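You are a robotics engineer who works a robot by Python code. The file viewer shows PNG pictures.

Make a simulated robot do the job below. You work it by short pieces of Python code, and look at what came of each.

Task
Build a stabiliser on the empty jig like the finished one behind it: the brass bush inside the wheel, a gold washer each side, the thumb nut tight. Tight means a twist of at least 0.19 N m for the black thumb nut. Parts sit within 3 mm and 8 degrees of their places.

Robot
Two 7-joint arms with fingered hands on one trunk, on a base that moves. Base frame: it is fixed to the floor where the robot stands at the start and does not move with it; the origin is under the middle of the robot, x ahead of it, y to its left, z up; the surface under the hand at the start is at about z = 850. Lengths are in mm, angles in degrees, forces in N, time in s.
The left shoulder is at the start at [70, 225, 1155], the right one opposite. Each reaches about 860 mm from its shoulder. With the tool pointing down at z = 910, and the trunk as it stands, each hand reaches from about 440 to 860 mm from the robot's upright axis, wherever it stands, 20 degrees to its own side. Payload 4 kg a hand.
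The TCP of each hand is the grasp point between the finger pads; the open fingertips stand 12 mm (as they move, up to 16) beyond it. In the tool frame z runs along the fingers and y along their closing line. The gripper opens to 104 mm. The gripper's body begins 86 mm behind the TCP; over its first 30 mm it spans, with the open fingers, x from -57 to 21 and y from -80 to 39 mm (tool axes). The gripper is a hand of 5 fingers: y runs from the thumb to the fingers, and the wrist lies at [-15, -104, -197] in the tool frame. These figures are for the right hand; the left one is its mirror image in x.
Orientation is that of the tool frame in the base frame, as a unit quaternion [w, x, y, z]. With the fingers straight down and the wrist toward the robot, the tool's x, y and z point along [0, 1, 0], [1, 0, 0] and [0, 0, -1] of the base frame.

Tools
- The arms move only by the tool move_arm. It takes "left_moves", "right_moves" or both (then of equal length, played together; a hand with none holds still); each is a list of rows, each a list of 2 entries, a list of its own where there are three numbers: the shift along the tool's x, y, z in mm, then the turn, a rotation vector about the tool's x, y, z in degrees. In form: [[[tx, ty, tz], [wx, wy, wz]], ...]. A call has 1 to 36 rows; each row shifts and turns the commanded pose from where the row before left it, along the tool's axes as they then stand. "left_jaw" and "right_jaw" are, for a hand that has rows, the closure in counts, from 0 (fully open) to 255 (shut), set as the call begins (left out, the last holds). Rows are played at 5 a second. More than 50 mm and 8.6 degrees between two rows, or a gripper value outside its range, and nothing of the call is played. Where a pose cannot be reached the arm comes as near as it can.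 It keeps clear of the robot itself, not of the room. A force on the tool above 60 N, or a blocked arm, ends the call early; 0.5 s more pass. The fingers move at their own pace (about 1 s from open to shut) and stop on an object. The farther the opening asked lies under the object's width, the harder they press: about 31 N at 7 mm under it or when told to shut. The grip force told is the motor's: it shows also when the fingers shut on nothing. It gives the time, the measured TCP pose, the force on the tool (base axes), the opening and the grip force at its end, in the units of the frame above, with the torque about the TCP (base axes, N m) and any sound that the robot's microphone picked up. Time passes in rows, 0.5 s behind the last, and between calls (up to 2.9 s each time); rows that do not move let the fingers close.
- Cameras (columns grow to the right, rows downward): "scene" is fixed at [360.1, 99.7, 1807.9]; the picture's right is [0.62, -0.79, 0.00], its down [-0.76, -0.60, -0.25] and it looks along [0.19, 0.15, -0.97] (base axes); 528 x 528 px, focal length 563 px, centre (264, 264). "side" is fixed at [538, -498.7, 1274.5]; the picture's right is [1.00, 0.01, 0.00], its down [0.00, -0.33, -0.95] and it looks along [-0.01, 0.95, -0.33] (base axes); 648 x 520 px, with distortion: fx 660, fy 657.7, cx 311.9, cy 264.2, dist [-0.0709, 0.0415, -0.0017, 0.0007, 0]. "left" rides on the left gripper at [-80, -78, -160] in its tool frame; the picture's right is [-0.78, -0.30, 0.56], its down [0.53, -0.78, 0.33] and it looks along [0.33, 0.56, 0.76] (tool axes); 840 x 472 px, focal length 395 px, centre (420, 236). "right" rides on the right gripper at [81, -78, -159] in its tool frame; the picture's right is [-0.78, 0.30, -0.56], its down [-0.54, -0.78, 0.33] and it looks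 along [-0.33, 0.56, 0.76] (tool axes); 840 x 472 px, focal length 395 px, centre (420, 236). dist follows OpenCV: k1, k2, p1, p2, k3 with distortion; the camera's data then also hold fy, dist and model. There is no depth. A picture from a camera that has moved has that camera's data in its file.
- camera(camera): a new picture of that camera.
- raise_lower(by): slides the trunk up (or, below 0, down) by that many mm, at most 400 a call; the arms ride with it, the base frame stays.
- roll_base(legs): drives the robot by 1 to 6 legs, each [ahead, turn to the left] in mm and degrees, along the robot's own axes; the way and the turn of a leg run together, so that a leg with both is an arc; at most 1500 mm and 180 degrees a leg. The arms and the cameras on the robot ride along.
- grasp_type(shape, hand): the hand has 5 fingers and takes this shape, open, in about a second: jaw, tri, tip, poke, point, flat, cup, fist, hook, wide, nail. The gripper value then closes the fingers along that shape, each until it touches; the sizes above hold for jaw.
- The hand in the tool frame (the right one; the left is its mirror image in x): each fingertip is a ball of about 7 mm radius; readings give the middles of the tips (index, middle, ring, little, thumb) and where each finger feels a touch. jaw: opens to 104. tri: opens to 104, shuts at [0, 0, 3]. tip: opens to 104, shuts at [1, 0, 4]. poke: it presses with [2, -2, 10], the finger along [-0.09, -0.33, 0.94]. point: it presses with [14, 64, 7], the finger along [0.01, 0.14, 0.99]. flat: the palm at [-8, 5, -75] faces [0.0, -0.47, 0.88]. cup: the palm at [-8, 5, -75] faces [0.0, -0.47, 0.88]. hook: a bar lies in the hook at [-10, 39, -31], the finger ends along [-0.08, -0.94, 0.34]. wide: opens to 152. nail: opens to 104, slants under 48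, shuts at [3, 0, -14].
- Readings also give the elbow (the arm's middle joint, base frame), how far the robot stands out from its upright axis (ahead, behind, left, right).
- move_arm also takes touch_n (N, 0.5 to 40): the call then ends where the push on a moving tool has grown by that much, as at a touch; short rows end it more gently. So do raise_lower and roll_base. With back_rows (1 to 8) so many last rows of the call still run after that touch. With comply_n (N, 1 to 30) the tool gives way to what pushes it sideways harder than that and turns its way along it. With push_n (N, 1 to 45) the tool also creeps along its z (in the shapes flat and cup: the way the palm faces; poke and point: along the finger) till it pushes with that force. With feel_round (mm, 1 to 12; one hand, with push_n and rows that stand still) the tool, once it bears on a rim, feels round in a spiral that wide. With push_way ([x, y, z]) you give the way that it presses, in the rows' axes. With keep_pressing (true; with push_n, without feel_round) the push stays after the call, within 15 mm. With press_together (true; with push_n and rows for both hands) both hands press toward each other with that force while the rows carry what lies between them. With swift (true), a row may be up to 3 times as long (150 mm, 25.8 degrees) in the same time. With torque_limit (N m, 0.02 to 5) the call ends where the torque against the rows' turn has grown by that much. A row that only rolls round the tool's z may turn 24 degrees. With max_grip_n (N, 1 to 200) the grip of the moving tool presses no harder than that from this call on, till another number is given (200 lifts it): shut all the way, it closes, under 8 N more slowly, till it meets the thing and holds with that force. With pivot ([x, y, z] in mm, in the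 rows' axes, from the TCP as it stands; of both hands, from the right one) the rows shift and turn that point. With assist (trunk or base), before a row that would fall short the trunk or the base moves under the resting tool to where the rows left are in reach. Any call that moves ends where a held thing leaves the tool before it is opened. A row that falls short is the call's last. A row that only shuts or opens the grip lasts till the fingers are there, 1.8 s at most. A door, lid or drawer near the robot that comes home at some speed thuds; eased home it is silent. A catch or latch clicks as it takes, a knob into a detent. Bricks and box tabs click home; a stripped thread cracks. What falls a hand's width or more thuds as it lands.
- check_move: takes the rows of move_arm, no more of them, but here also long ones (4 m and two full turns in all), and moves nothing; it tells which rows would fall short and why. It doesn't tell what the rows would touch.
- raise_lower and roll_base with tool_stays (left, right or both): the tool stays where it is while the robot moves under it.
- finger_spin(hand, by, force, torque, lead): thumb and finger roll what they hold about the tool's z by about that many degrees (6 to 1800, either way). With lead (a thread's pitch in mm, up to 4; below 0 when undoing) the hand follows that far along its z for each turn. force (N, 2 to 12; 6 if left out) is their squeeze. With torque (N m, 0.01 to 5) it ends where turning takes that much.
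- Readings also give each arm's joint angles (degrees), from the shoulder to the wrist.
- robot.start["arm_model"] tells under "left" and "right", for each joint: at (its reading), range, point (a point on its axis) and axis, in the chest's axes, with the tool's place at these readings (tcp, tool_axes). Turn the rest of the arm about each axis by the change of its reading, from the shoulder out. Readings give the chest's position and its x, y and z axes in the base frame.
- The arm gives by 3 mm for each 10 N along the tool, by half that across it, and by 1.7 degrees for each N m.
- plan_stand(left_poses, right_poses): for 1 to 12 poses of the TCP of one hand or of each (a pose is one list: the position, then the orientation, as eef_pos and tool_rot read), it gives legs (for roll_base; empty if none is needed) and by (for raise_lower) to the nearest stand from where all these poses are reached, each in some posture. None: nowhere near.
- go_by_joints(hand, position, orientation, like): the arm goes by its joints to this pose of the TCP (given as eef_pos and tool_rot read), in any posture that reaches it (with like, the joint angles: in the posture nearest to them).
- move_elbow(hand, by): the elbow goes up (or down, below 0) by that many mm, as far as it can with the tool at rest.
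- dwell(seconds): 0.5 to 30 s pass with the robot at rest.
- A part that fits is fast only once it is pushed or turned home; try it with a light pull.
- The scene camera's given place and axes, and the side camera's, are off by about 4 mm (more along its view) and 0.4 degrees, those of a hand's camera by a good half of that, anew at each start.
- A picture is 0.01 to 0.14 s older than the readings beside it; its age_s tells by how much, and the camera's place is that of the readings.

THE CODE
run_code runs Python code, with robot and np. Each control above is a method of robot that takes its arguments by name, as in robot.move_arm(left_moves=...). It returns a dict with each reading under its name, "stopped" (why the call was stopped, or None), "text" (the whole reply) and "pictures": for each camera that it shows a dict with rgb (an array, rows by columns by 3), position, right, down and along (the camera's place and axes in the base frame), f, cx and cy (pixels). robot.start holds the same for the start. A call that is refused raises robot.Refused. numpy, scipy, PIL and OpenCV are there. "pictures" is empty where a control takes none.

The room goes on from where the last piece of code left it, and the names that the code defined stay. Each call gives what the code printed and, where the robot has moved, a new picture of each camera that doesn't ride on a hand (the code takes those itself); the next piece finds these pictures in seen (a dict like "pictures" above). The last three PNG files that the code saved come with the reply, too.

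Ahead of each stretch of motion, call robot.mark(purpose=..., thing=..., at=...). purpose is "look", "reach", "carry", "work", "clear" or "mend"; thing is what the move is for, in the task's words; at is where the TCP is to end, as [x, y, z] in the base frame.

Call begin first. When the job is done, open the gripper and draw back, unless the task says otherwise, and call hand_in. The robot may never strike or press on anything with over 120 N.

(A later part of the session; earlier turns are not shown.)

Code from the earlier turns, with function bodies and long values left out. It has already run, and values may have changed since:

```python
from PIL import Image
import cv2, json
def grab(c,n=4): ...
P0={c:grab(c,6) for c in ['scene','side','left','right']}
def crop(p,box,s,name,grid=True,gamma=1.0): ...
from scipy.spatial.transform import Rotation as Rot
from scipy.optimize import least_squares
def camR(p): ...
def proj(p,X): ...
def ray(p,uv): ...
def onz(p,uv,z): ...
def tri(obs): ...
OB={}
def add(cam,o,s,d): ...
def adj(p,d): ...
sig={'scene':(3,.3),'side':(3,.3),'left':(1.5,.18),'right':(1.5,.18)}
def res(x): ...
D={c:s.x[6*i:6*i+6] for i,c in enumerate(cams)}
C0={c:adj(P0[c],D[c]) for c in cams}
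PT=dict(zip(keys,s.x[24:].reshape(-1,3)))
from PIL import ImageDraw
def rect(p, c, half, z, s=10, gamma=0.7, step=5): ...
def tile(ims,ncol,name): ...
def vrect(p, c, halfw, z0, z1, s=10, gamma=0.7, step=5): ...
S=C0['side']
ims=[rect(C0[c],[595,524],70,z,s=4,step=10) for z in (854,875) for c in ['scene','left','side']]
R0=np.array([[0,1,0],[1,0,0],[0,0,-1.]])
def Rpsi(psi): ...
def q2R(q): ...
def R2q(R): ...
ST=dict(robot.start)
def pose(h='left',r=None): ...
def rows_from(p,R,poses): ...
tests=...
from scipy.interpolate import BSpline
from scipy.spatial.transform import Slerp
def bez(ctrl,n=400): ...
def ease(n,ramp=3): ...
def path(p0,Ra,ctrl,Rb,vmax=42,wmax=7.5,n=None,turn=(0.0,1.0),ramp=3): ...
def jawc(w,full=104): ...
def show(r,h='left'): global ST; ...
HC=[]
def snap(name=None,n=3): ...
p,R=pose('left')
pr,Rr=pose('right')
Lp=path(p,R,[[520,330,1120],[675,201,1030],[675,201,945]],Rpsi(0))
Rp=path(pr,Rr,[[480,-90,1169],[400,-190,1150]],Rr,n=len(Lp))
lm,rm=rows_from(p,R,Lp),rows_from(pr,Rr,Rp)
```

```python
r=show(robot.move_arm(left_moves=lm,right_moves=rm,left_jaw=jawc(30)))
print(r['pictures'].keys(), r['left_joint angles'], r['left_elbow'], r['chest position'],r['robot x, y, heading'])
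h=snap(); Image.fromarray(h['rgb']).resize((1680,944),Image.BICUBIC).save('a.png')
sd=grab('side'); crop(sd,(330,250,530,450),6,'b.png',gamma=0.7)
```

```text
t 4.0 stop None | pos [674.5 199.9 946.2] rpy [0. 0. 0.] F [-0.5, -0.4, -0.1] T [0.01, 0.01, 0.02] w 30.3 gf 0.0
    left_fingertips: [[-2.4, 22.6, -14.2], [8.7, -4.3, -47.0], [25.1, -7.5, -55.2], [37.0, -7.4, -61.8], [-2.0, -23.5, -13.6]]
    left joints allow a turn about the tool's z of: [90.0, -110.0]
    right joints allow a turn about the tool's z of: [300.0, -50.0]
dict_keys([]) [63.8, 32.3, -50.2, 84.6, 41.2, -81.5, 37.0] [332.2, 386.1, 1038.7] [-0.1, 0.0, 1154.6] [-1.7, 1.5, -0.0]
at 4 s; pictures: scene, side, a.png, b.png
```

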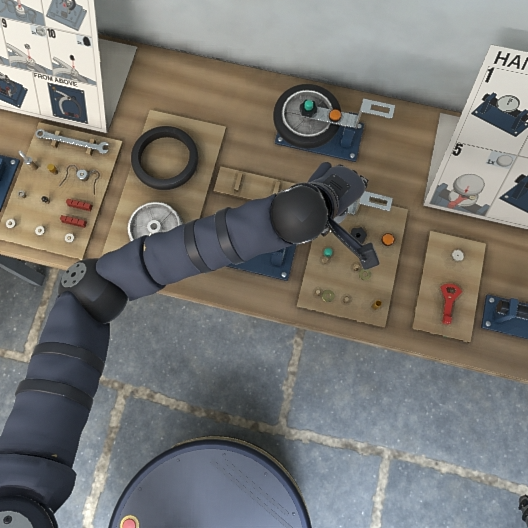

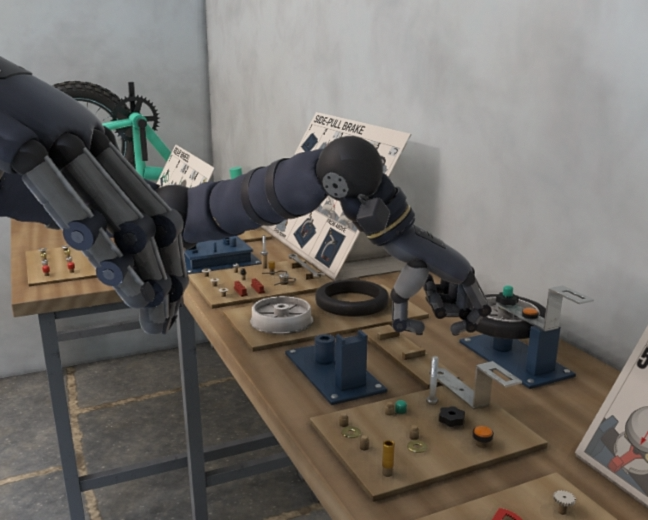

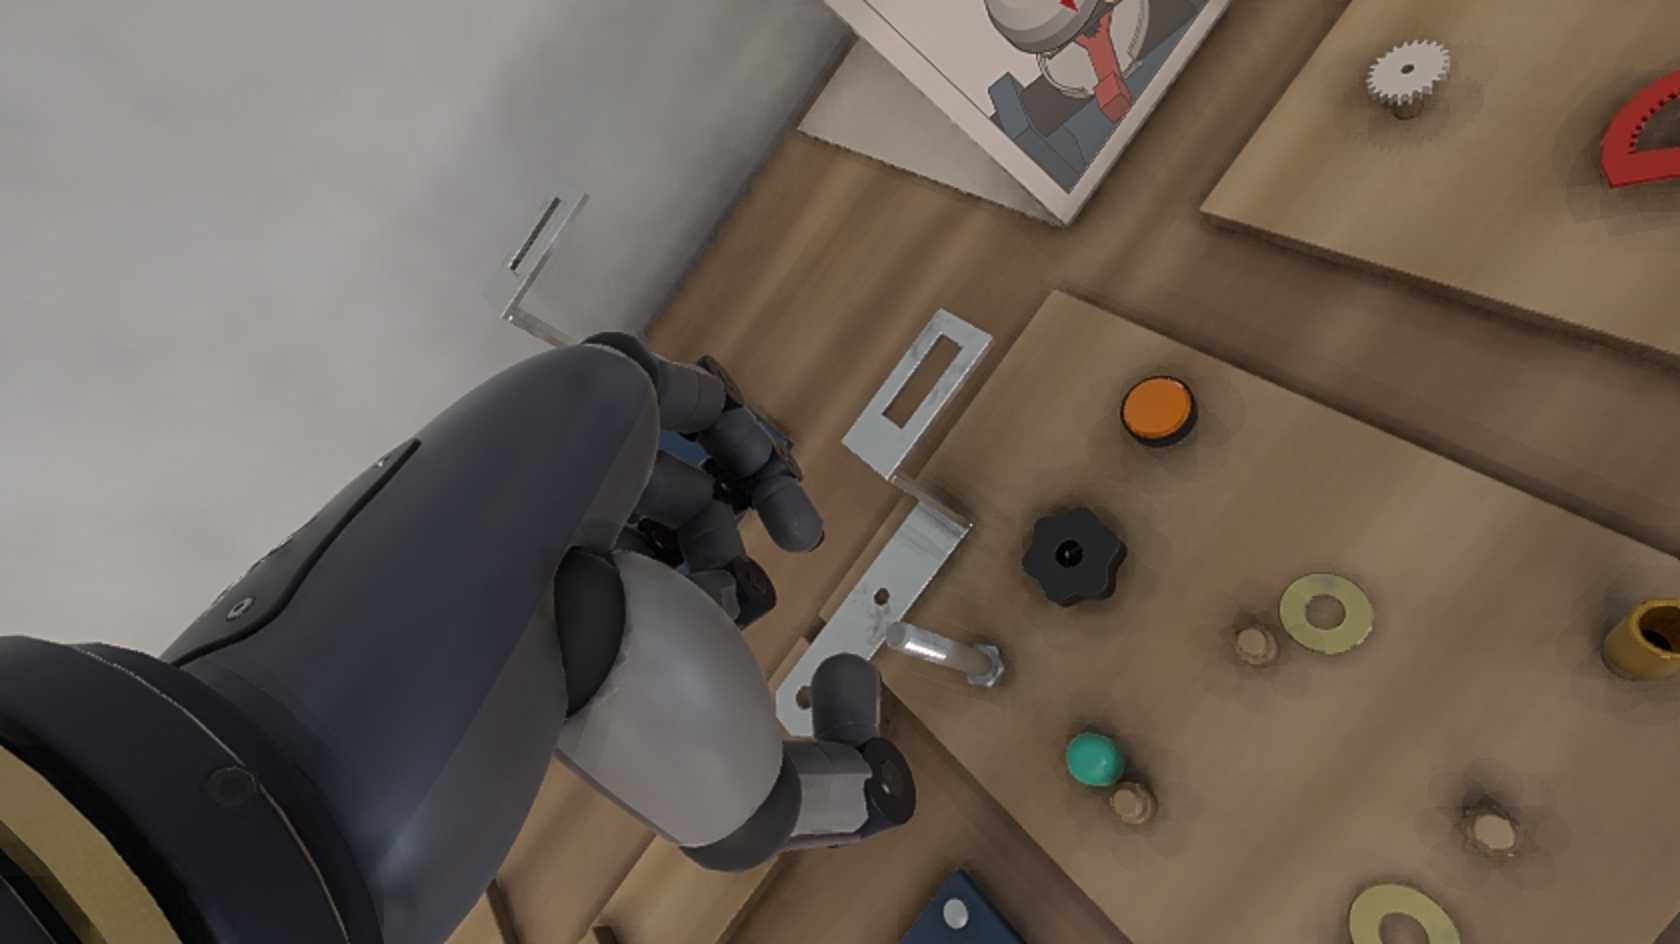

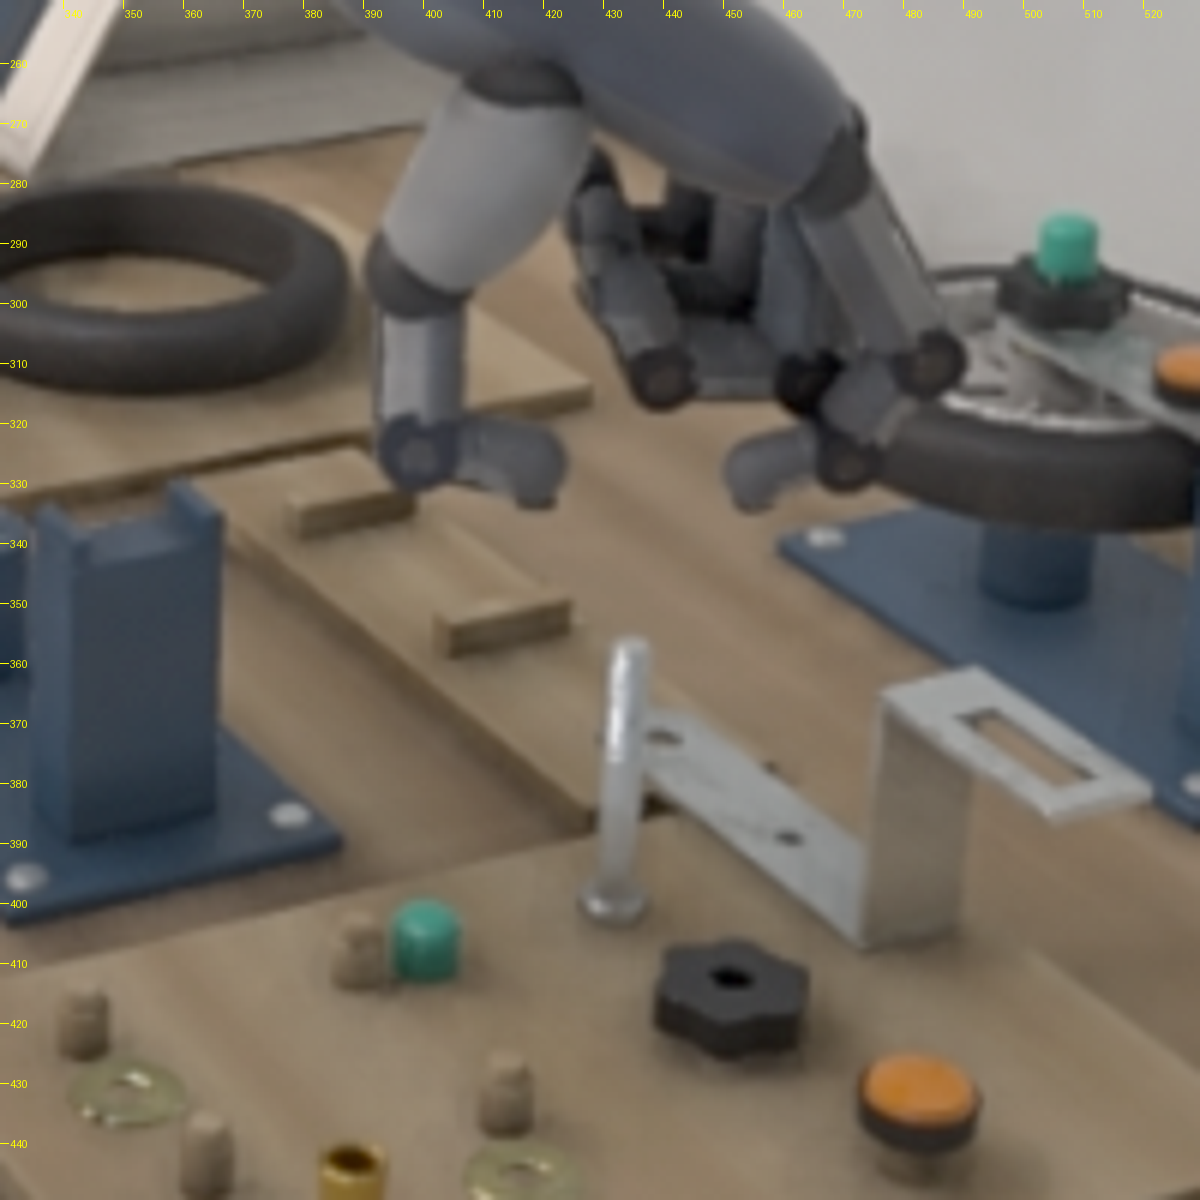

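```python
from scipy.ndimage import map_coordinates, gaussian_filter
def sample(p,X):
    uv=proj(p,X.reshape(-1,3))-0.5
    a=p['rgb'].astype(float)
    return np.stack([map_coordinates(a[...,k],[uv[:,1],uv[:,0]],order=3,mode='nearest') for k in range(3)],-1).reshape(X.shape[:-1]+(3,))
def circ(p,c,z,r,dl=1.5,arc=(0,360),n=72,fixr=False,it=3,verbose=False):
    c=np.array(c[:2],float)
    th=np.radians(np.linspace(arc[0],arc[1],n,endpoint=False)); u=np.stack([np.cos(th),np.sin(th)],1)
    for i in range(it):
        d=dl if i==0 else max(dl*0.6,0.6)
        rr=r+np.linspace(-d,d,41)
        X=np.concatenate([c+u[:,None,:]*rr[None,:,None],np.full((n,41,1),z)],2)
        v=sample(p,X); g=np.linalg.norm(np.gradient(v,axis=1),axis=2); g=gaussian_filter(g,(0.7,1.5))
        k=g.argmax(1); w=g.max(1)*((k>0)&(k<40)); w=np.minimum(w/np.median(w[w>0]),1.2)
        pts=c+u*rr[k][:,None]
        f=lambda x: w*(np.linalg.norm(pts-x[:2],axis=1)-(r if fixr else x[2]))
        s=least_squares(f,np.r_[c,r],loss='cauchy',f_scale=0.15); c=s.x[:2]; r=r if fixr else s.x[2]
    return np.r_[c,z],r,float(np.median(np.abs(s.fun)))
def mount(p,m):
    q=dict(p);Rt=p['Rt'];R=Rt@Rot.from_rotvec(np.radians(m[3:])).as_matrix()@Rt.T@camR(p)
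    q['position']=p['position']+Rt@m[:3];q['right'],q['down'],q['along']=R.T;return q
M=np.r_[R0.T@D['left'][:3],R0.T@D['left'][3:]]
h1=mount(HC[0],M)
print(HC[0]['position'],HC[0]['tcp'],HC[0]['Rt'].T@(HC[0]['position']-HC[0]['tcp']), P0['left']['Rt'].T@(P0['left']['position']-P0['left']['tcp']))
ims=[rect(h1,PT[k],15,PT[k][2]) for k in ['bolt','nut','refl','cap','w2','w1','brS','jC','p3','p2','p4','bush']]
tile(ims,4,'a.png')
```

```text
[ 597.9  120.2 1104.5] [674.5 199.9 946.2] [ -79.7  -76.6 -158.3] [ -78.8  -78.2 -158.2]
at 4 s; pictures: a.png
```

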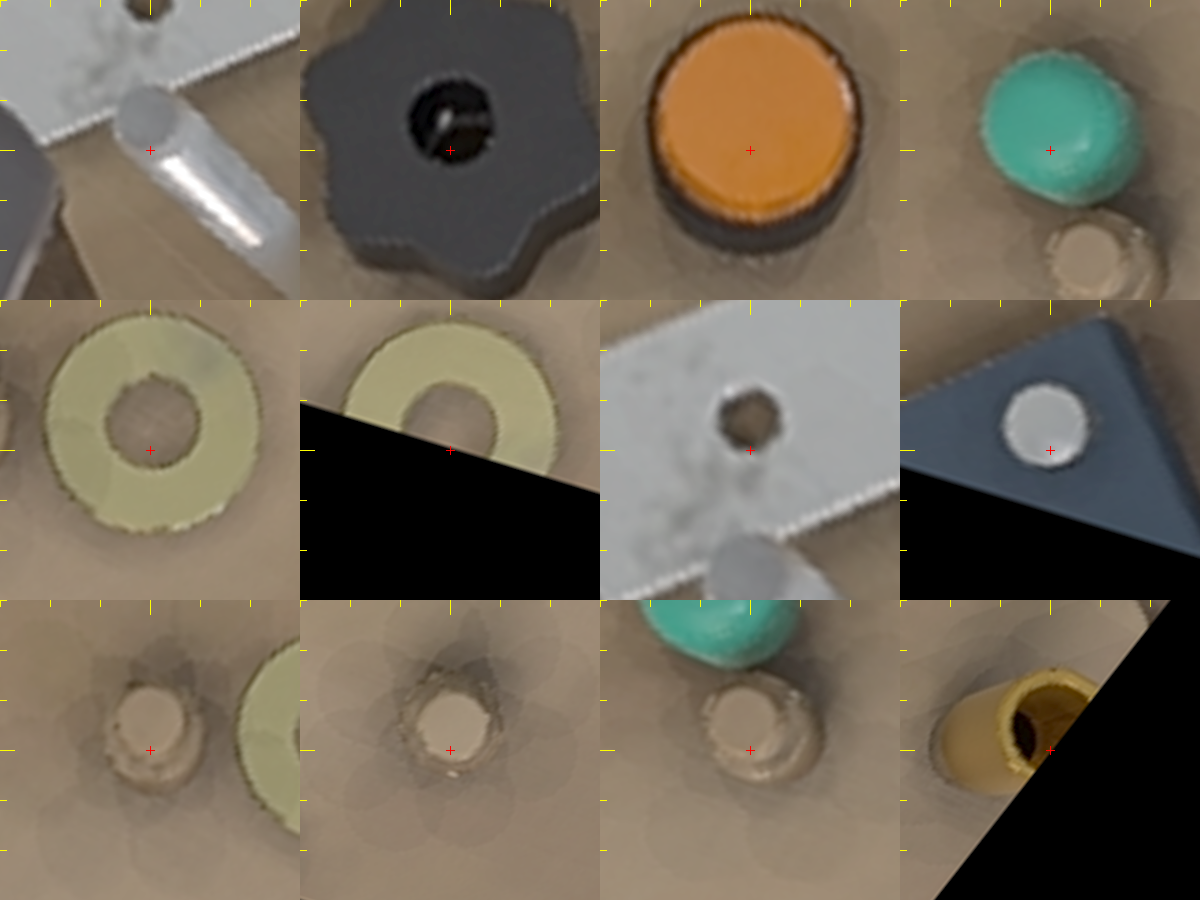

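```python
for i in range(3):
    r=robot.camera(camera='left'); p=r['pictures']['left']
    print(r.get('left_eef_pos'),r.get('left_tool_rot'),p['position'],np.round(p['along'],4).tolist(),r.get('t'))
print(r['text'])
AM=robot.start['arm_model']['left']
def fk(r,h='left'):
    A=robot.start['arm_model'][h]
    T=np.eye(4)
    for q,q0,pt,ax in zip(r[h+'_joint angles'],A['at'],A['point'],A['axis']):
        R=Rot.from_rotvec(np.radians(q-q0)*np.array(ax)/np.linalg.norm(ax)).as_matrix()
        G=np.eye(4);G[:3,:3]=R;G[:3,3]=np.array(pt)-R@np.array(pt);T=T@G
    Cx=np.array(r['chest axes']).T
    return Cx@(T[:3,:3]@np.array(A['tcp'])+T[:3,3])+np.array(r['chest position']), Cx@T[:3,:3]@np.array(A['tool_axes']).T
print(fk(ST),fk(robot.start))
```

```text
None None [ 597.9  120.2 1104.5] [0.5556, 0.3336, -0.7616] None
None None [ 597.9  120.2 1104.5] [0.5556, 0.3336, -0.7616] None
None None [ 597.9  120.2 1104.5] [0.5556, 0.3336, -0.7616] None
taken
(array([674.22, 200.48, 944.21]), array([[ 0.,  1., -0.],
       [ 1., -0.,  0.],
       [ 0., -0., -1.]])) (array([ 418.81,  395.96, 1150.38]), array([[-0.,  1.,  0.],
       [ 1.,  0., -0.],
       [-0.,  0., -1.]]))
at 4 s; pictures: none, as the robot has not moved
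```

```python
def ob(k,cam,p,dxy):  # feature seen at PT[k]+dxy in the rectified view of p
    OB.setdefault(k,{})[cam]=proj(p,PT[k]+np.r_[dxy,0])
RAW=dict(P0); RAW['h0']=HC[0]
RAD={'nut':4.3,'w2':10.8,'w1':10.8,'brS':3.1,'jC':4.2,'p3':3.4,'p2':3.4,'p4':3.4,'refl':9.6,'bolt':3.2}
for k,r_ in RAD.items():
    arc=(-80,80) if k=='w1' else (0,360)
    c,rr,e=circ(h1,PT[k]+[2.8,0,0],PT[k][2],r_,1.0,arc=arc,fixr=(k=='w1'))
    print(k,c-PT[k],round(rr,2),round(e,2))
    OB[k]['h0']=proj(h1,c)
def BA():
    global M,PT,CC,DD
    keys=[k for k in OB if len(OB[k])>1]; cams=list(RAW)
    X0=np.array([PT[k] if k in PT else tri([(CC.get(c,RAW[c]),uv) for c,uv in OB[k].items()]) for k in keys])
    nc=len(cams)
    def build(x):
        C={};r=list(x[:3]/1.5)+list(x[3:6]/0.2)
        for i,c in enumerate(cams):
            d=x[6+6*i:12+6*i]
            if 'Rt' in RAW[c]: C[c]=adj(mount(RAW[c],x[:6]),d); sg=(0.7,0.07)
            else: C[c]=adj(RAW[c],d); sg=sig[c]
            r+=list(d[:3]/sg[0])+list(d[3:]/sg[1])
        return C,r
    idx={c:[i for i,k in enumerate(keys) if c in OB[k]] for c in cams}
    uvs={c:np.array([OB[keys[i]][c] for i in idx[c]]) for c in cams}
    def res(x):
        C,r=build(x); X=x[6+6*nc:].reshape(-1,3); r=[np.array(r)]
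        for c in cams:
            if idx[c]: r.append(((proj(C[c],X[idx[c]])-uvs[c])/0.3).ravel())
        return np.concatenate(r)
    x0=np.r_[M,np.concatenate([DD.get(c,np.zeros(6)) for c in cams]),X0.ravel()]
    s=least_squares(res,x0,loss='soft_l1')
    M=s.x[:6]; CC,_=build(s.x); DD={c:s.x[6+6*i:12+6*i] for i,c in enumerate(cams)}
    PT.update(dict(zip(keys,s.x[6+6*nc:].reshape(-1,3))))
CC=dict(C0);DD={}
BA();print('M',M);print(DD)
for k in PT: print(k,PT[k],[round(float(np.linalg.norm(proj(CC[c],PT[k])-uv)),1) for c,uv in OB[k].items()])
crop(HC[0],(360,220,520,380),8,'a.png',gamma=0.6)
crop(sd,(390,305,490,345),14,'b.png',gamma=0.7)
```

```text
nut [ 2.77 -0.15  0.  ] 4.32 0.06
w2 [ 2.61 -0.33  0.  ] 10.71 0.1
w1 [1.73 0.03 0.  ] 10.8 0.07
brS [2.99 0.02 0.  ] 3.2 0.07
jC [2.45 0.43 0.  ] 4.03 0.03
p3 [ 2.96 -0.07  0.  ] 3.28 0.04
p2 [ 2.3  -0.31  0.  ] 3.4 0.09
p4 [2.3  0.37 0.  ] 3.68 0.1
refl [ 2.89 -0.54  0.  ] 9.92 0.05
bolt [3.33 0.25 0.  ] 3.21 0.06
M [-2.52 -2.87  0.67 -0.22 -0.07 -0.04]
{'scene': array([0.44, 1.49, 1.81, 0.19, 0.07, 0.28]), 'side': array([ 0.38, -1.02,  1.44, -0.14, -0.03, -0.14]), 'left': array([ 0.25, -0.26,  0.21, -0.01, -0.01, -0.02]), 'right': array([ 1.7 ,  1.98, -0.1 ,  0.12, -0.16, -0.07]), 'h0': array([-0.78, -0.03, -0.38,  0.  , -0.  ,  0.03])}
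jA [556.8  368.17 853.84] [0.1, 0.1]
jB [501.03 342.48 852.8 ] [0.1, 0.1, 0.2]
jC [614.04 243.53 853.85] [0.2, 0.0, 0.0, 0.1]
jD [557.69 217.74 853.45] [0.1, 0.1, 0.1]
sock [545.93 317.91 885.49] [0.3, 0.2, 0.0]
brB [698.14 271.92 857.37] [0.2, 0.2, 0.2, 0.0]
brS [717.05 227.79 857.53] [0.2, 0.1, 0.1, 0.1, 0.1]
bolt [676.03 201.68 915.86] [0.2, 0.2, 0.4, 0.2, 0.2]
nut [691.36 158.07 867.04] [0.2, 0.0, 0.2, 0.1, 0.1]
refl [716.41 112.53 871.77] [0.2, 0.3, 0.3, 0.1, 0.1]
cap [634.98 180.81 867.03] [0.1, 0.5, 0.5, 0.1]
w1 [574.54 134.61 856.23] [0.3, 0.7, 0.2, 0.1, 0.2]
bush [608.56  60.87 891.88] [0.1, 0.3, 0.2, 0.1]
p1 [567.06 151.74 867.07] [0.2, 0.3, 0.4, 0.3]
p2 [587.52 106.34 868.59] [0.2, 0.2, 0.3, 0.0, 0.1]
p3 [644.33 126.66 867.58] [0.5, 0.0, 0.3, 0.2, 0.3]
p4 [620.99 176.48 867.67] [0.7, 0.5, 0.3, 0.6, 0.1]
FL [528.26 166.21 852.85] [0.4, 0.2, 0.4, 0.2]
FR [592.16  26.13 854.04] [0.4, 0.3, 0.1, 0.2]
BR [790.77 117.41 853.88] [0.0, 0.5, 0.4, 0.3]
tBL [743.3  196.73 913.7 ] [0.1, 0.2, 0.3, 0.4]
tBR [764.66 148.39 913.5 ] [0.2, 0.1, 0.1]
tFR [743.72 138.83 913.2 ] [0.3, 0.2, 0.2, 0.2]
tFL [721.85 186.85 913.38] [0.2, 0.0, 0.2, 0.4]
w2 [645.14 107.33 856.68] [0.0, 0.1, 0.0, 0.0]
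hub [479.63 444.64 878.87] [0.2, 0.2, 0.1]
mcap [801.5  357.85 945.15] [0.0, 0.0]
mrefl [821.54 314.28 928.32] [0.1, 0.1]
mB [757.43 382.65 852.69] [0.2, 0.0, 0.1]
mD [813.86 257.76 853.4 ] [0.1, 0.1, 0.1]
mC [870.68 283.09 853.82] [0.1, 0.1]
at 4 s; pictures: a.png, b.png
```

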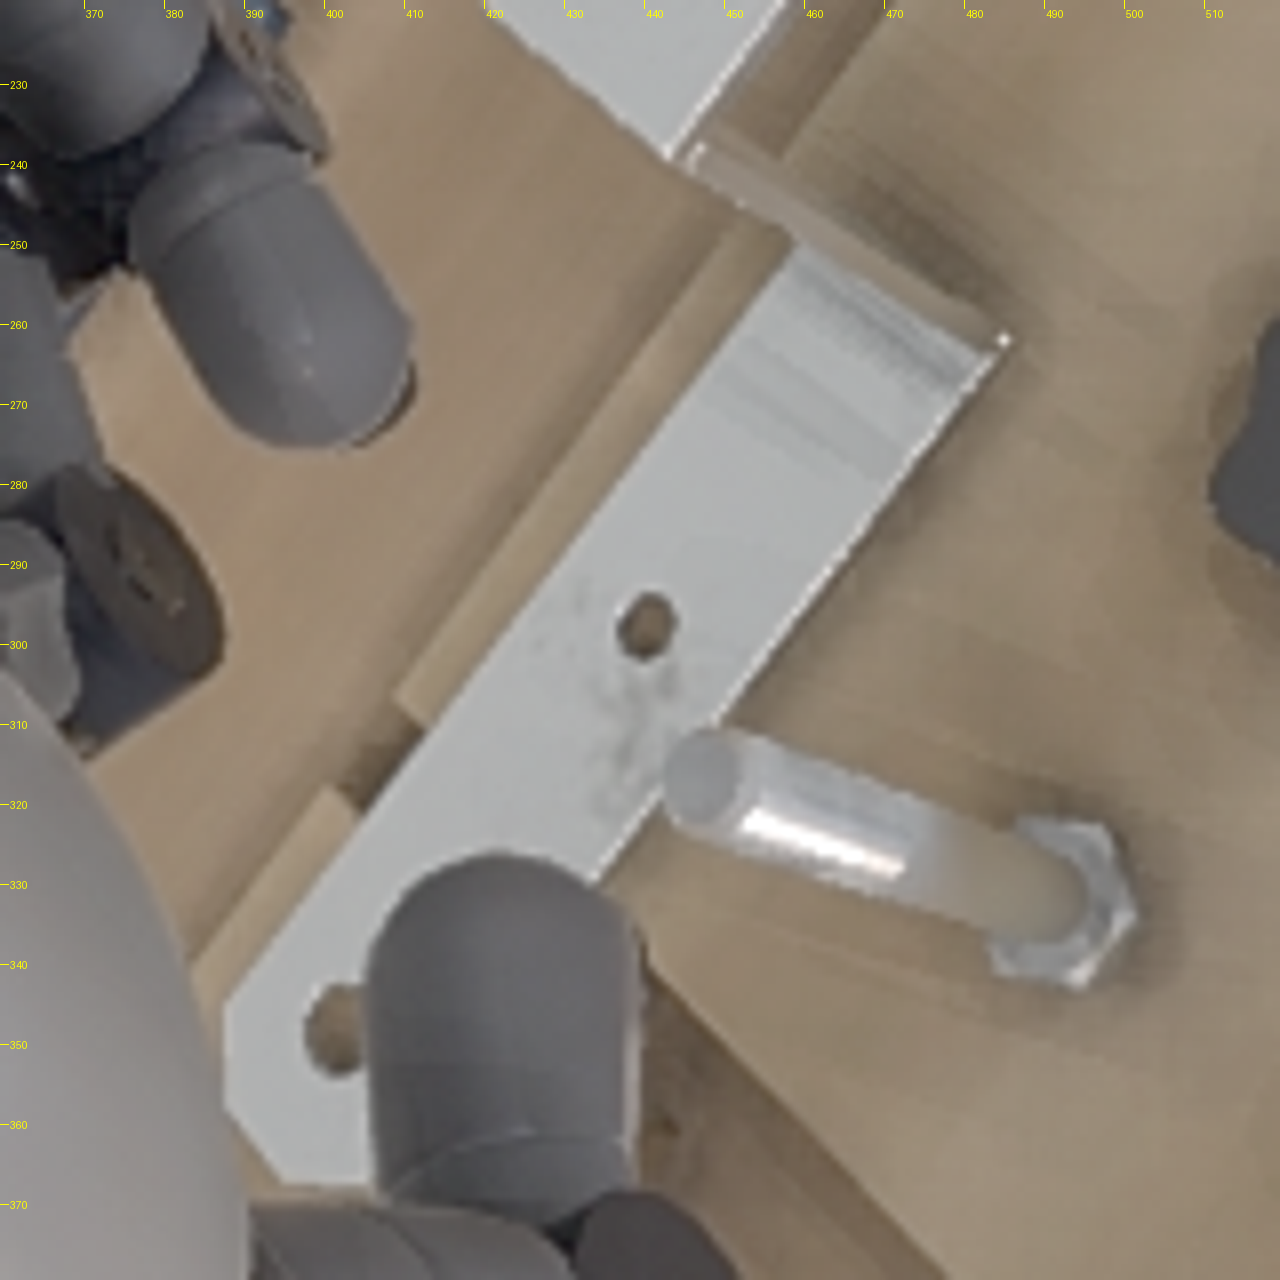

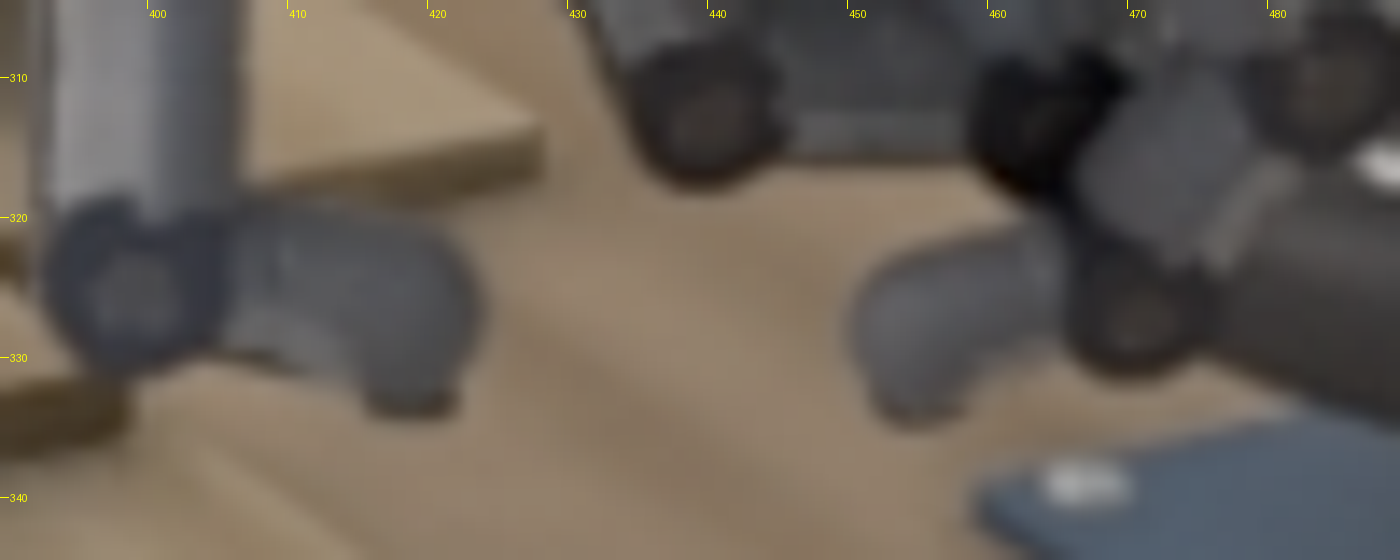

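```python
th=tri([(CC['h0'],(422.75,343.75)),(CC['side'],(417.9,326.8))]); ix=tri([(CC['h0'],(398.1,262.75)),(CC['side'],(456.2,328.4))])
print(th,ix,(th+ix)/2,proj(CC['side'],th),proj(CC['side'],ix))
Rt=HC[0]['Rt']
for nm,t in (('thumb',[-2.0,-23.5,-13.6]),('index',[-2.4,22.6,-14.2])):
    print(nm,np.array([675,201,945])+Rt@t)
print('cam',CC['h0']['position'],'tcp from cam',CC['h0']['position']-Rt@(np.array([-79.5,-77.5,-159.0])+M[:3]))
```

```text
[652.9  198.52 957.39] [697.44 199.16 955.04] [675.17 198.84 956.22] [418.05 326.78] [456.13 328.49]
thumb [651.5 199.  958.6]
index [697.6 198.6 959.2]
cam [ 594.25  117.65 1103.45] tcp from cam [674.62 199.67 945.12]
at 4 s; pictures: none, as the robot has not moved
```

```python
CMD=[np.array([675,201,945.]),Rpsi(0)]
PO=np.array([-2.5,0.1,-11.2])
CAMT=Rt.T@(CC['h0']['position']-CMD[0])   # true camera place in the frame of my tracked command
CAMR=Rt.T@camR(CC['h0'])
def tcp_for(P,psi,po=None): return np.array(P,float)-Rpsi(psi)@(PO if po is None else po)
def play(poses,**kw):
    rows=rows_from(CMD[0],CMD[1],poses)
    r=show(robot.move_arm(left_moves=rows,**kw))
    CMD[0],CMD[1]=np.array(poses[-1][0],float),poses[-1][1]
    print('   cmd',CMD[0],'fk',fk(r)[0])
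    return r
def go(ctrl,psi,vmax=42,turn=(0,1),ramp=3,tail=0,**kw):
    ps=path(CMD[0],CMD[1],ctrl,Rpsi(psi) if np.isscalar(psi) else psi,vmax=vmax,turn=turn,ramp=ramp)
    return play(ps+[ps[-1]]*tail,**kw)
def predcam(p):
    q=dict(p); q['position']=CMD[0]+CMD[1]@CAMT; q['right'],q['down'],q['along']=(CMD[1]@CAMR).T; return q
RADS={'nut':4.32,'w2':10.75,'w1':10.75,'brS':3.2,'jC':4.03,'jA':4.03,'jB':4.03,'jD':4.03,'p3':3.3,'p2':3.4,'p4':3.5,'p1':3.4,'refl':9.9}
def locate(p,ks,start=None,dl=1.6):
    q=start or mount(p,M)
    obs={}
    for k in ks:
        try:
            c,rr,e=circ(q,PT[k],PT[k][2],RADS[k],dl,fixr=True); obs[k]=proj(q,c); print('  ',k,(c-PT[k])[:2],round(e,2),end=';')
        except Exception as ex: print(k,'fail')
    q0=mount(p,M)
    f=lambda d: np.r_[d[:3]/1.0,d[3:]/0.07,np.concatenate([(proj(adj(q0,d),PT[k])-uv)/0.3 for k,uv in obs.items()])]
    s=least_squares(f,np.zeros(6),loss='soft_l1'); q=adj(q0,s.x)
    print('\n  d',s.x,'res',np.abs(s.fun[6:]).max()*.3,'tcp',q['position']-CMD[1]@CAMT,'cmd',CMD[0])
    q['obs']=obs
    return q
g=tcp_for([*PT['bolt'][:2],909],20)
r=go([g+[0,0,22],g],20,vmax=12,turn=(0,0.6),left_jaw=jawc(20))
h=snap(); q=locate(h,['nut','w2','refl','p3','p2','p4'])
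crop(h,(340,200,520,380),6,'a.png',gamma=0.6)
sd=grab('side'); crop(sd,(385,330,505,420),10,'b.png',gamma=0.7)
```

```text
t 5.8 stop None | pos [674.8 203.2 898. ] rpy [-0.25 -0.04 19.7 ] F [0.2, 0.9, 0.3] T [0.0, 0.01, 0.02] w 20.4 gf 0.1
    left_fingertips: [[-2.8, 16.3, -13.9], [8.7, -4.3, -47.0], [25.1, -7.5, -55.2], [37.0, -7.4, -61.8], [-3.1, -18.1, -14.6]]
    left joints allow a turn about the tool's z of: [110.0, -80.0]
   cmd [675.08 203.99 897.8 ] fk [674.26 203.23 896.48]
   nut [-0.48  0.16] 0.05;   w2 [-0.54  0.14] 0.05;   refl [-0.47  0.1 ] 0.06;   p3 [-0.57  0.22] 0.14;   p2 [-0.34 -0.2 ] 0.04;   p4 [-0.37  0.65] 0.12;
  d [ 0.41 -0.06 -0.04 -0.02 -0.01 -0.01] res 1.0801092792509621 tcp [674.94 205.55 898.56] cmd [675.08 203.99 897.8 ]
at 6 s; pictures: scene, side, a.png, b.png
```

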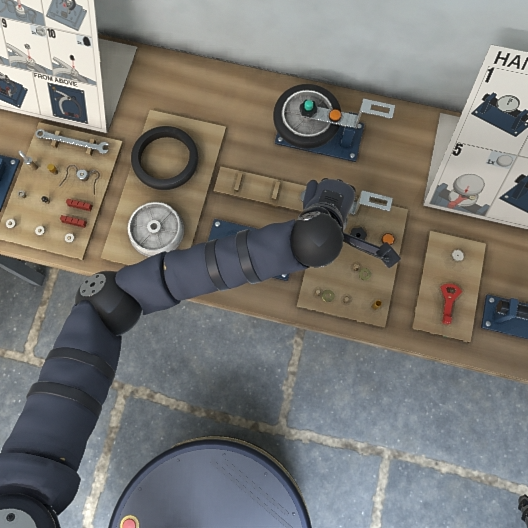

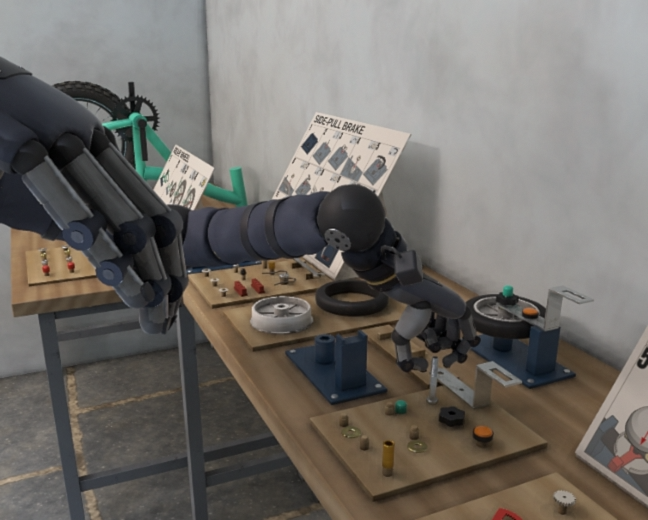

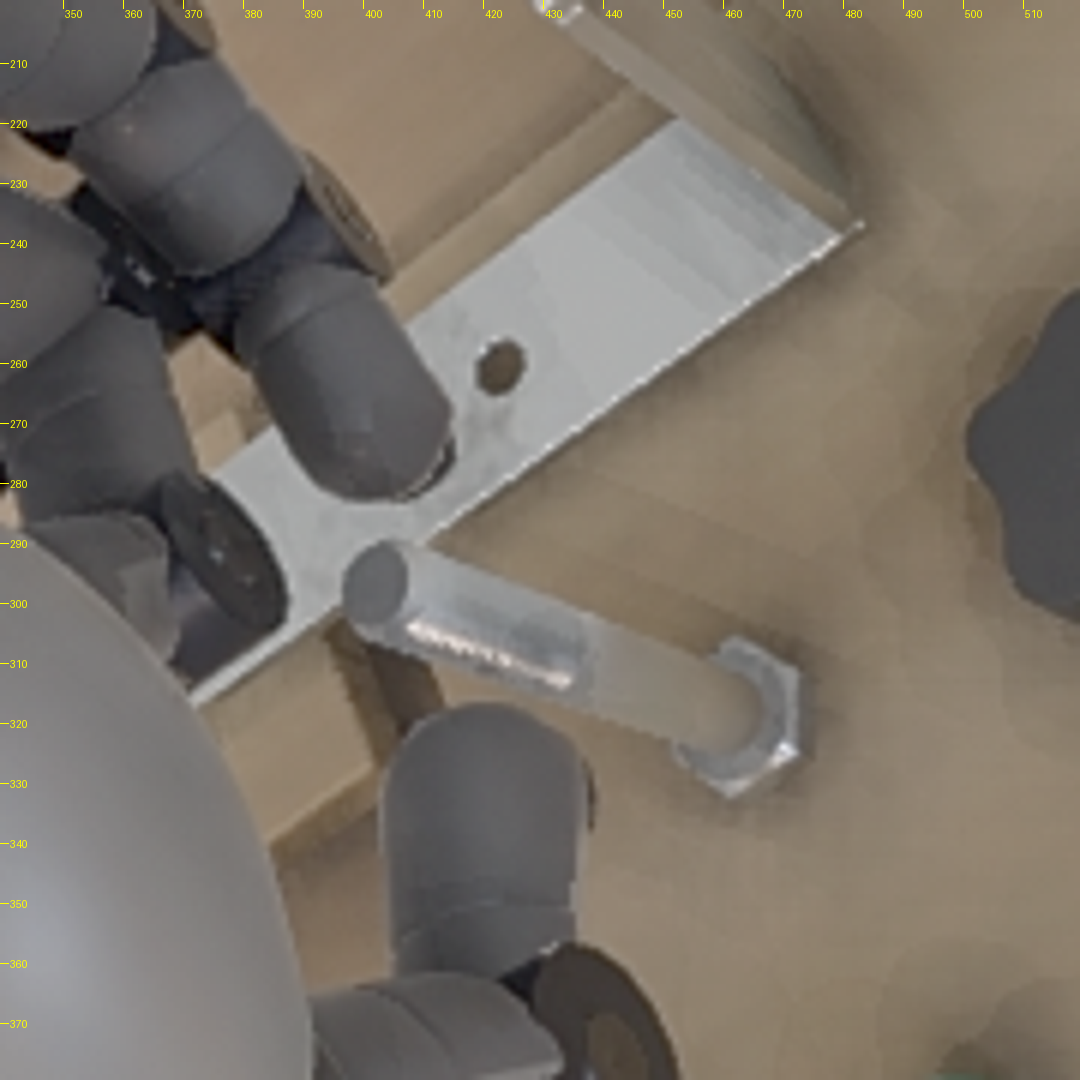

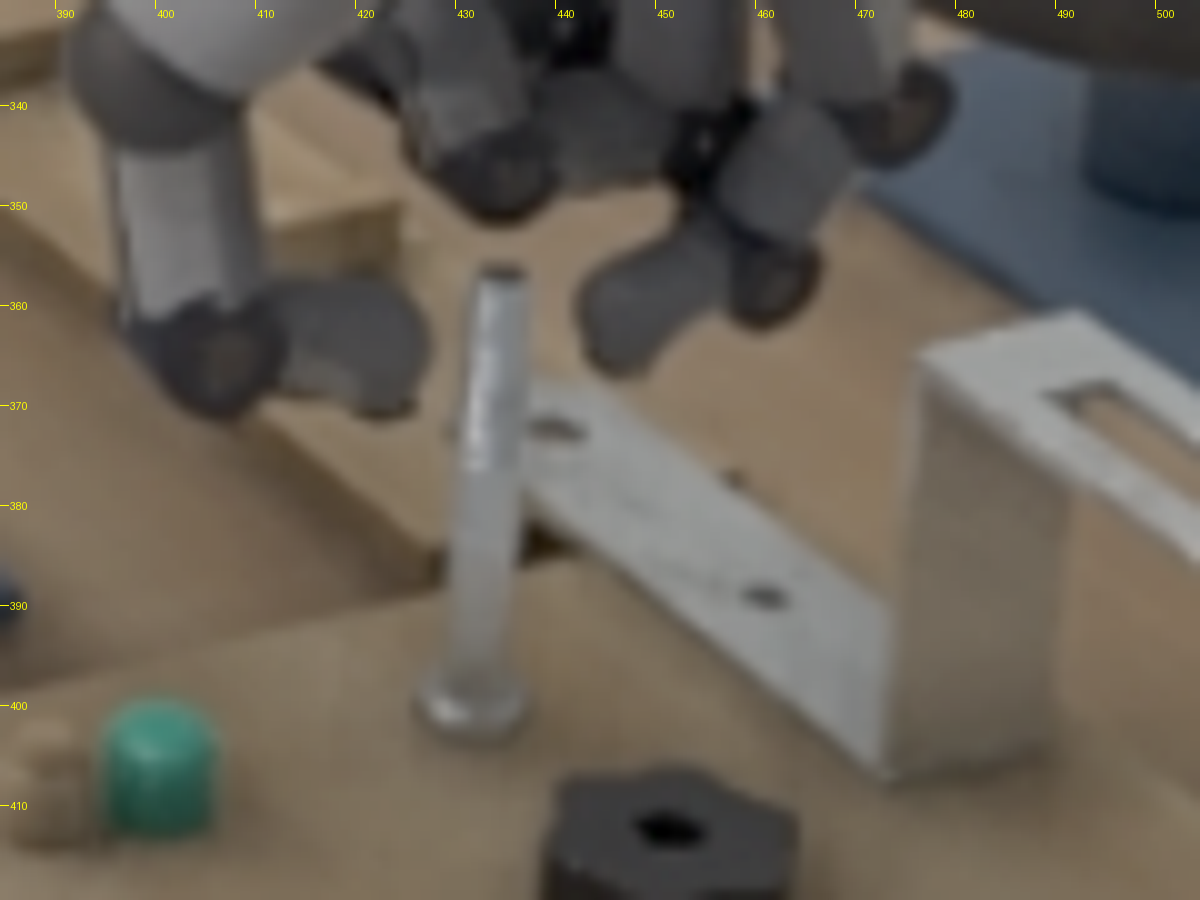

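```python
def toolpose(q):
    R=camR(q)@CAMR.T; return q['position']-R@CAMT,R
def rpy(R): return Rot.from_matrix(R@R0.T).as_euler('xyz',degrees=True)
tp,tR=toolpose(q); print(tp,rpy(tR))
th=tri([(q,(420.8,334.3)),(CC['side'],(421.4,364.2))]); ix=tri([(q,(402.0,270.3)),(CC['side'],(448.4,361.2))])
print(th,ix,(th+ix)/2,'tool',tR.T@(th-tp),tR.T@(ix-tp),'bolt in tool',tR.T@(PT['bolt']-tp), onz(q,(340+376/6,200+583/6),915.86))
RAW['h1']=HC[1]
for k,uv in q['obs'].items():
    if k!='p4': OB[k]['h1']=uv
OB['bolt']['h1']=np.array((340+376/6,200+583/6)); OB['brS']['h1']=np.array((340+500/6,200+367/6))
```

```text
[675.34 204.57 898.04] [-0.22  0.13 19.7 ]
[659.56 196.38 909.75] [693.27 208.66 907.23] [676.42 202.52 908.49] tool [ -2.43 -17.64 -11.66] [-2.23 18.24 -9.23] bolt in tool [ -3.03  -0.36 -17.81] [676.2  201.85 915.86]
at 6 s; pictures: none, as the robot has not moved
```

```python
p1=CMD[0]+CMD[1]@np.array([-0.5,-0.9,0])
r=play([(p1,CMD[1])]*4,left_jaw=255,max_grip_n=7)
h=snap(); qg=locate(h,['nut','w2','refl','p3','p2'])
crop(h,(340,200,520,380),6,'a.png',gamma=0.6)
```

```text
t 7.1 stop None | pos [674.6 203.3 897.8] rpy [-0.25 -0.04 19.7 ] F [-0.1, -0.5, 0.1] T [-0.01, 0.0, 0.02] w 4.6 gf 7.0
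    left_mean force: [0.07, -0.11, 0.27]
    left_fingertips: [[-3.8, 6.3, -14.1], [9.7, -4.0, -49.3], [25.3, -6.6, -57.4], [36.4, -7.4, -63.7], [-2.8, -11.9, -16.3]]
    left_touch: [[-4.2, 2.1, -13.8], -, -, -, [-3.9, -5.7, -16.2]]
    left joints allow a turn about the tool's z of: [110.0, -90.0]
   cmd [674.41 203.21 897.8 ] fk [674.18 203.27 896.79]
   nut [-1.45 -0.13] 0.05;   w2 [-1.26 -0.18] 0.06;   refl [-1.39  0.02] 0.06;   p3 [-1.38 -0.03] 0.08;   p2 [-0.   -0.02] 0.22;
  d [ 0.88 -0.17  1.68  0.    0.01 -0.01] res 1.8280315599417918 tcp [673.91 204.64 899.47] cmd [674.41 203.21 897.8 ]
at 7 s; pictures: scene, side, a.png
```

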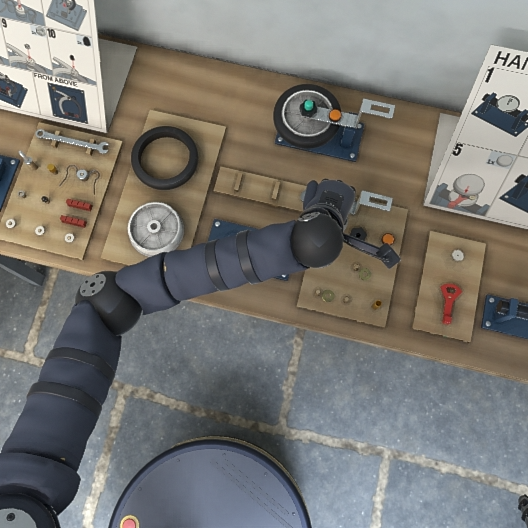

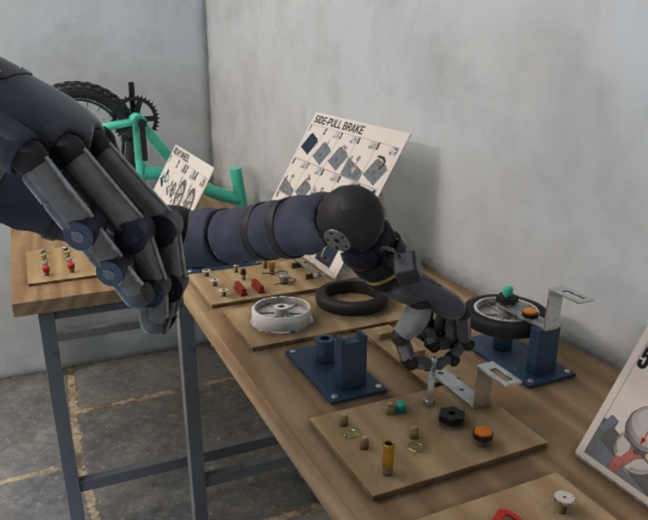

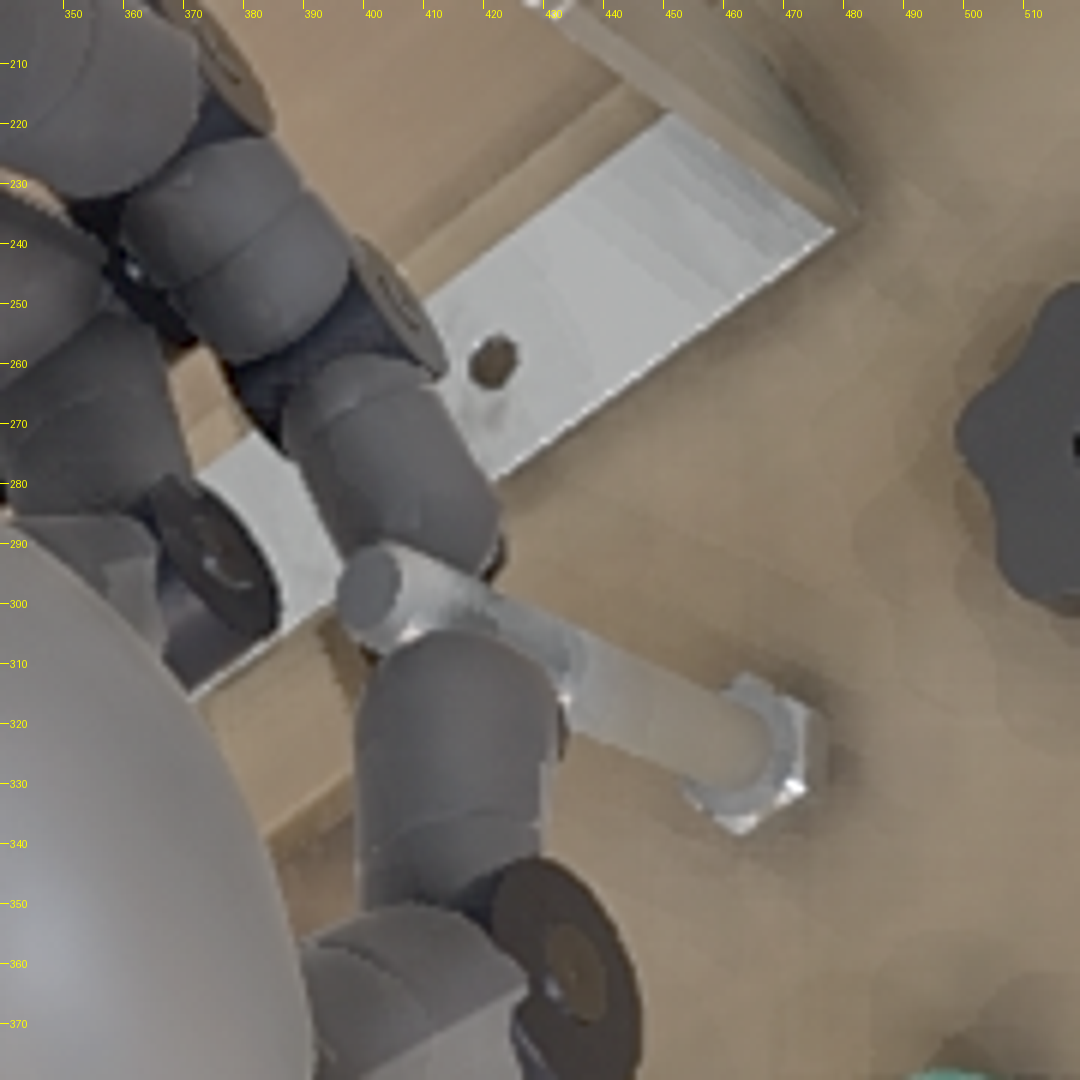

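```python
robot.mark(purpose='carry',thing='bolt',at=[546,320,925])
d=PT['sock']-PT['bolt']; end=CMD[0]+np.r_[d[:2],44]+CMD[1]@np.array([0,3,0])
r=go([CMD[0]+[0,0,45],CMD[0]+[-25,40,78],end+[15,-5,28],end],20,vmax=32)
h=snap(); q=locate(h,['jB','jD','jC'])
crop(h,(340,200,560,400),5,'a.png',gamma=0.6)
sd=grab('side'); crop(sd,(280,270,380,370),10,'b.png',gamma=0.7)
```

```text
t 9.5 stop None | pos [547.1 321.6 941.5] rpy [ 0.04 -0.25 19.95] F [-0.4, 0.6, 0.7] T [-0.02, -0.02, -0.06] w 2.7 gf 7.0
    left_fingertips: [[-4.3, 7.3, -12.3], [9.6, -1.3, -58.8], [25.3, -5.2, -64.9], [37.6, -4.9, -71.4], [-2.8, -10.9, -16.4]]
    left_touch: [[-4.1, 1.3, -12.6], -, -, -, [-4.3, -5.3, -13.8]]
    left joints allow a turn about the tool's z of: [210.0, -120.0]
   cmd [547.13 320.47 941.8 ] fk [546.21 321.36 941.29]
   jB [-0.34  1.97] 0.05;   jD [0.25 1.47] 0.04;   jC [0.35 1.4 ] 0.09;
  d [ 0.1  -1.28 -1.08 -0.02 -0.   -0.03] res 0.2901469119436797 tcp [546.84 321.83 940.89] cmd [547.13 320.47 941.8 ]
at 10 s; pictures: scene, side, a.png, b.png
```

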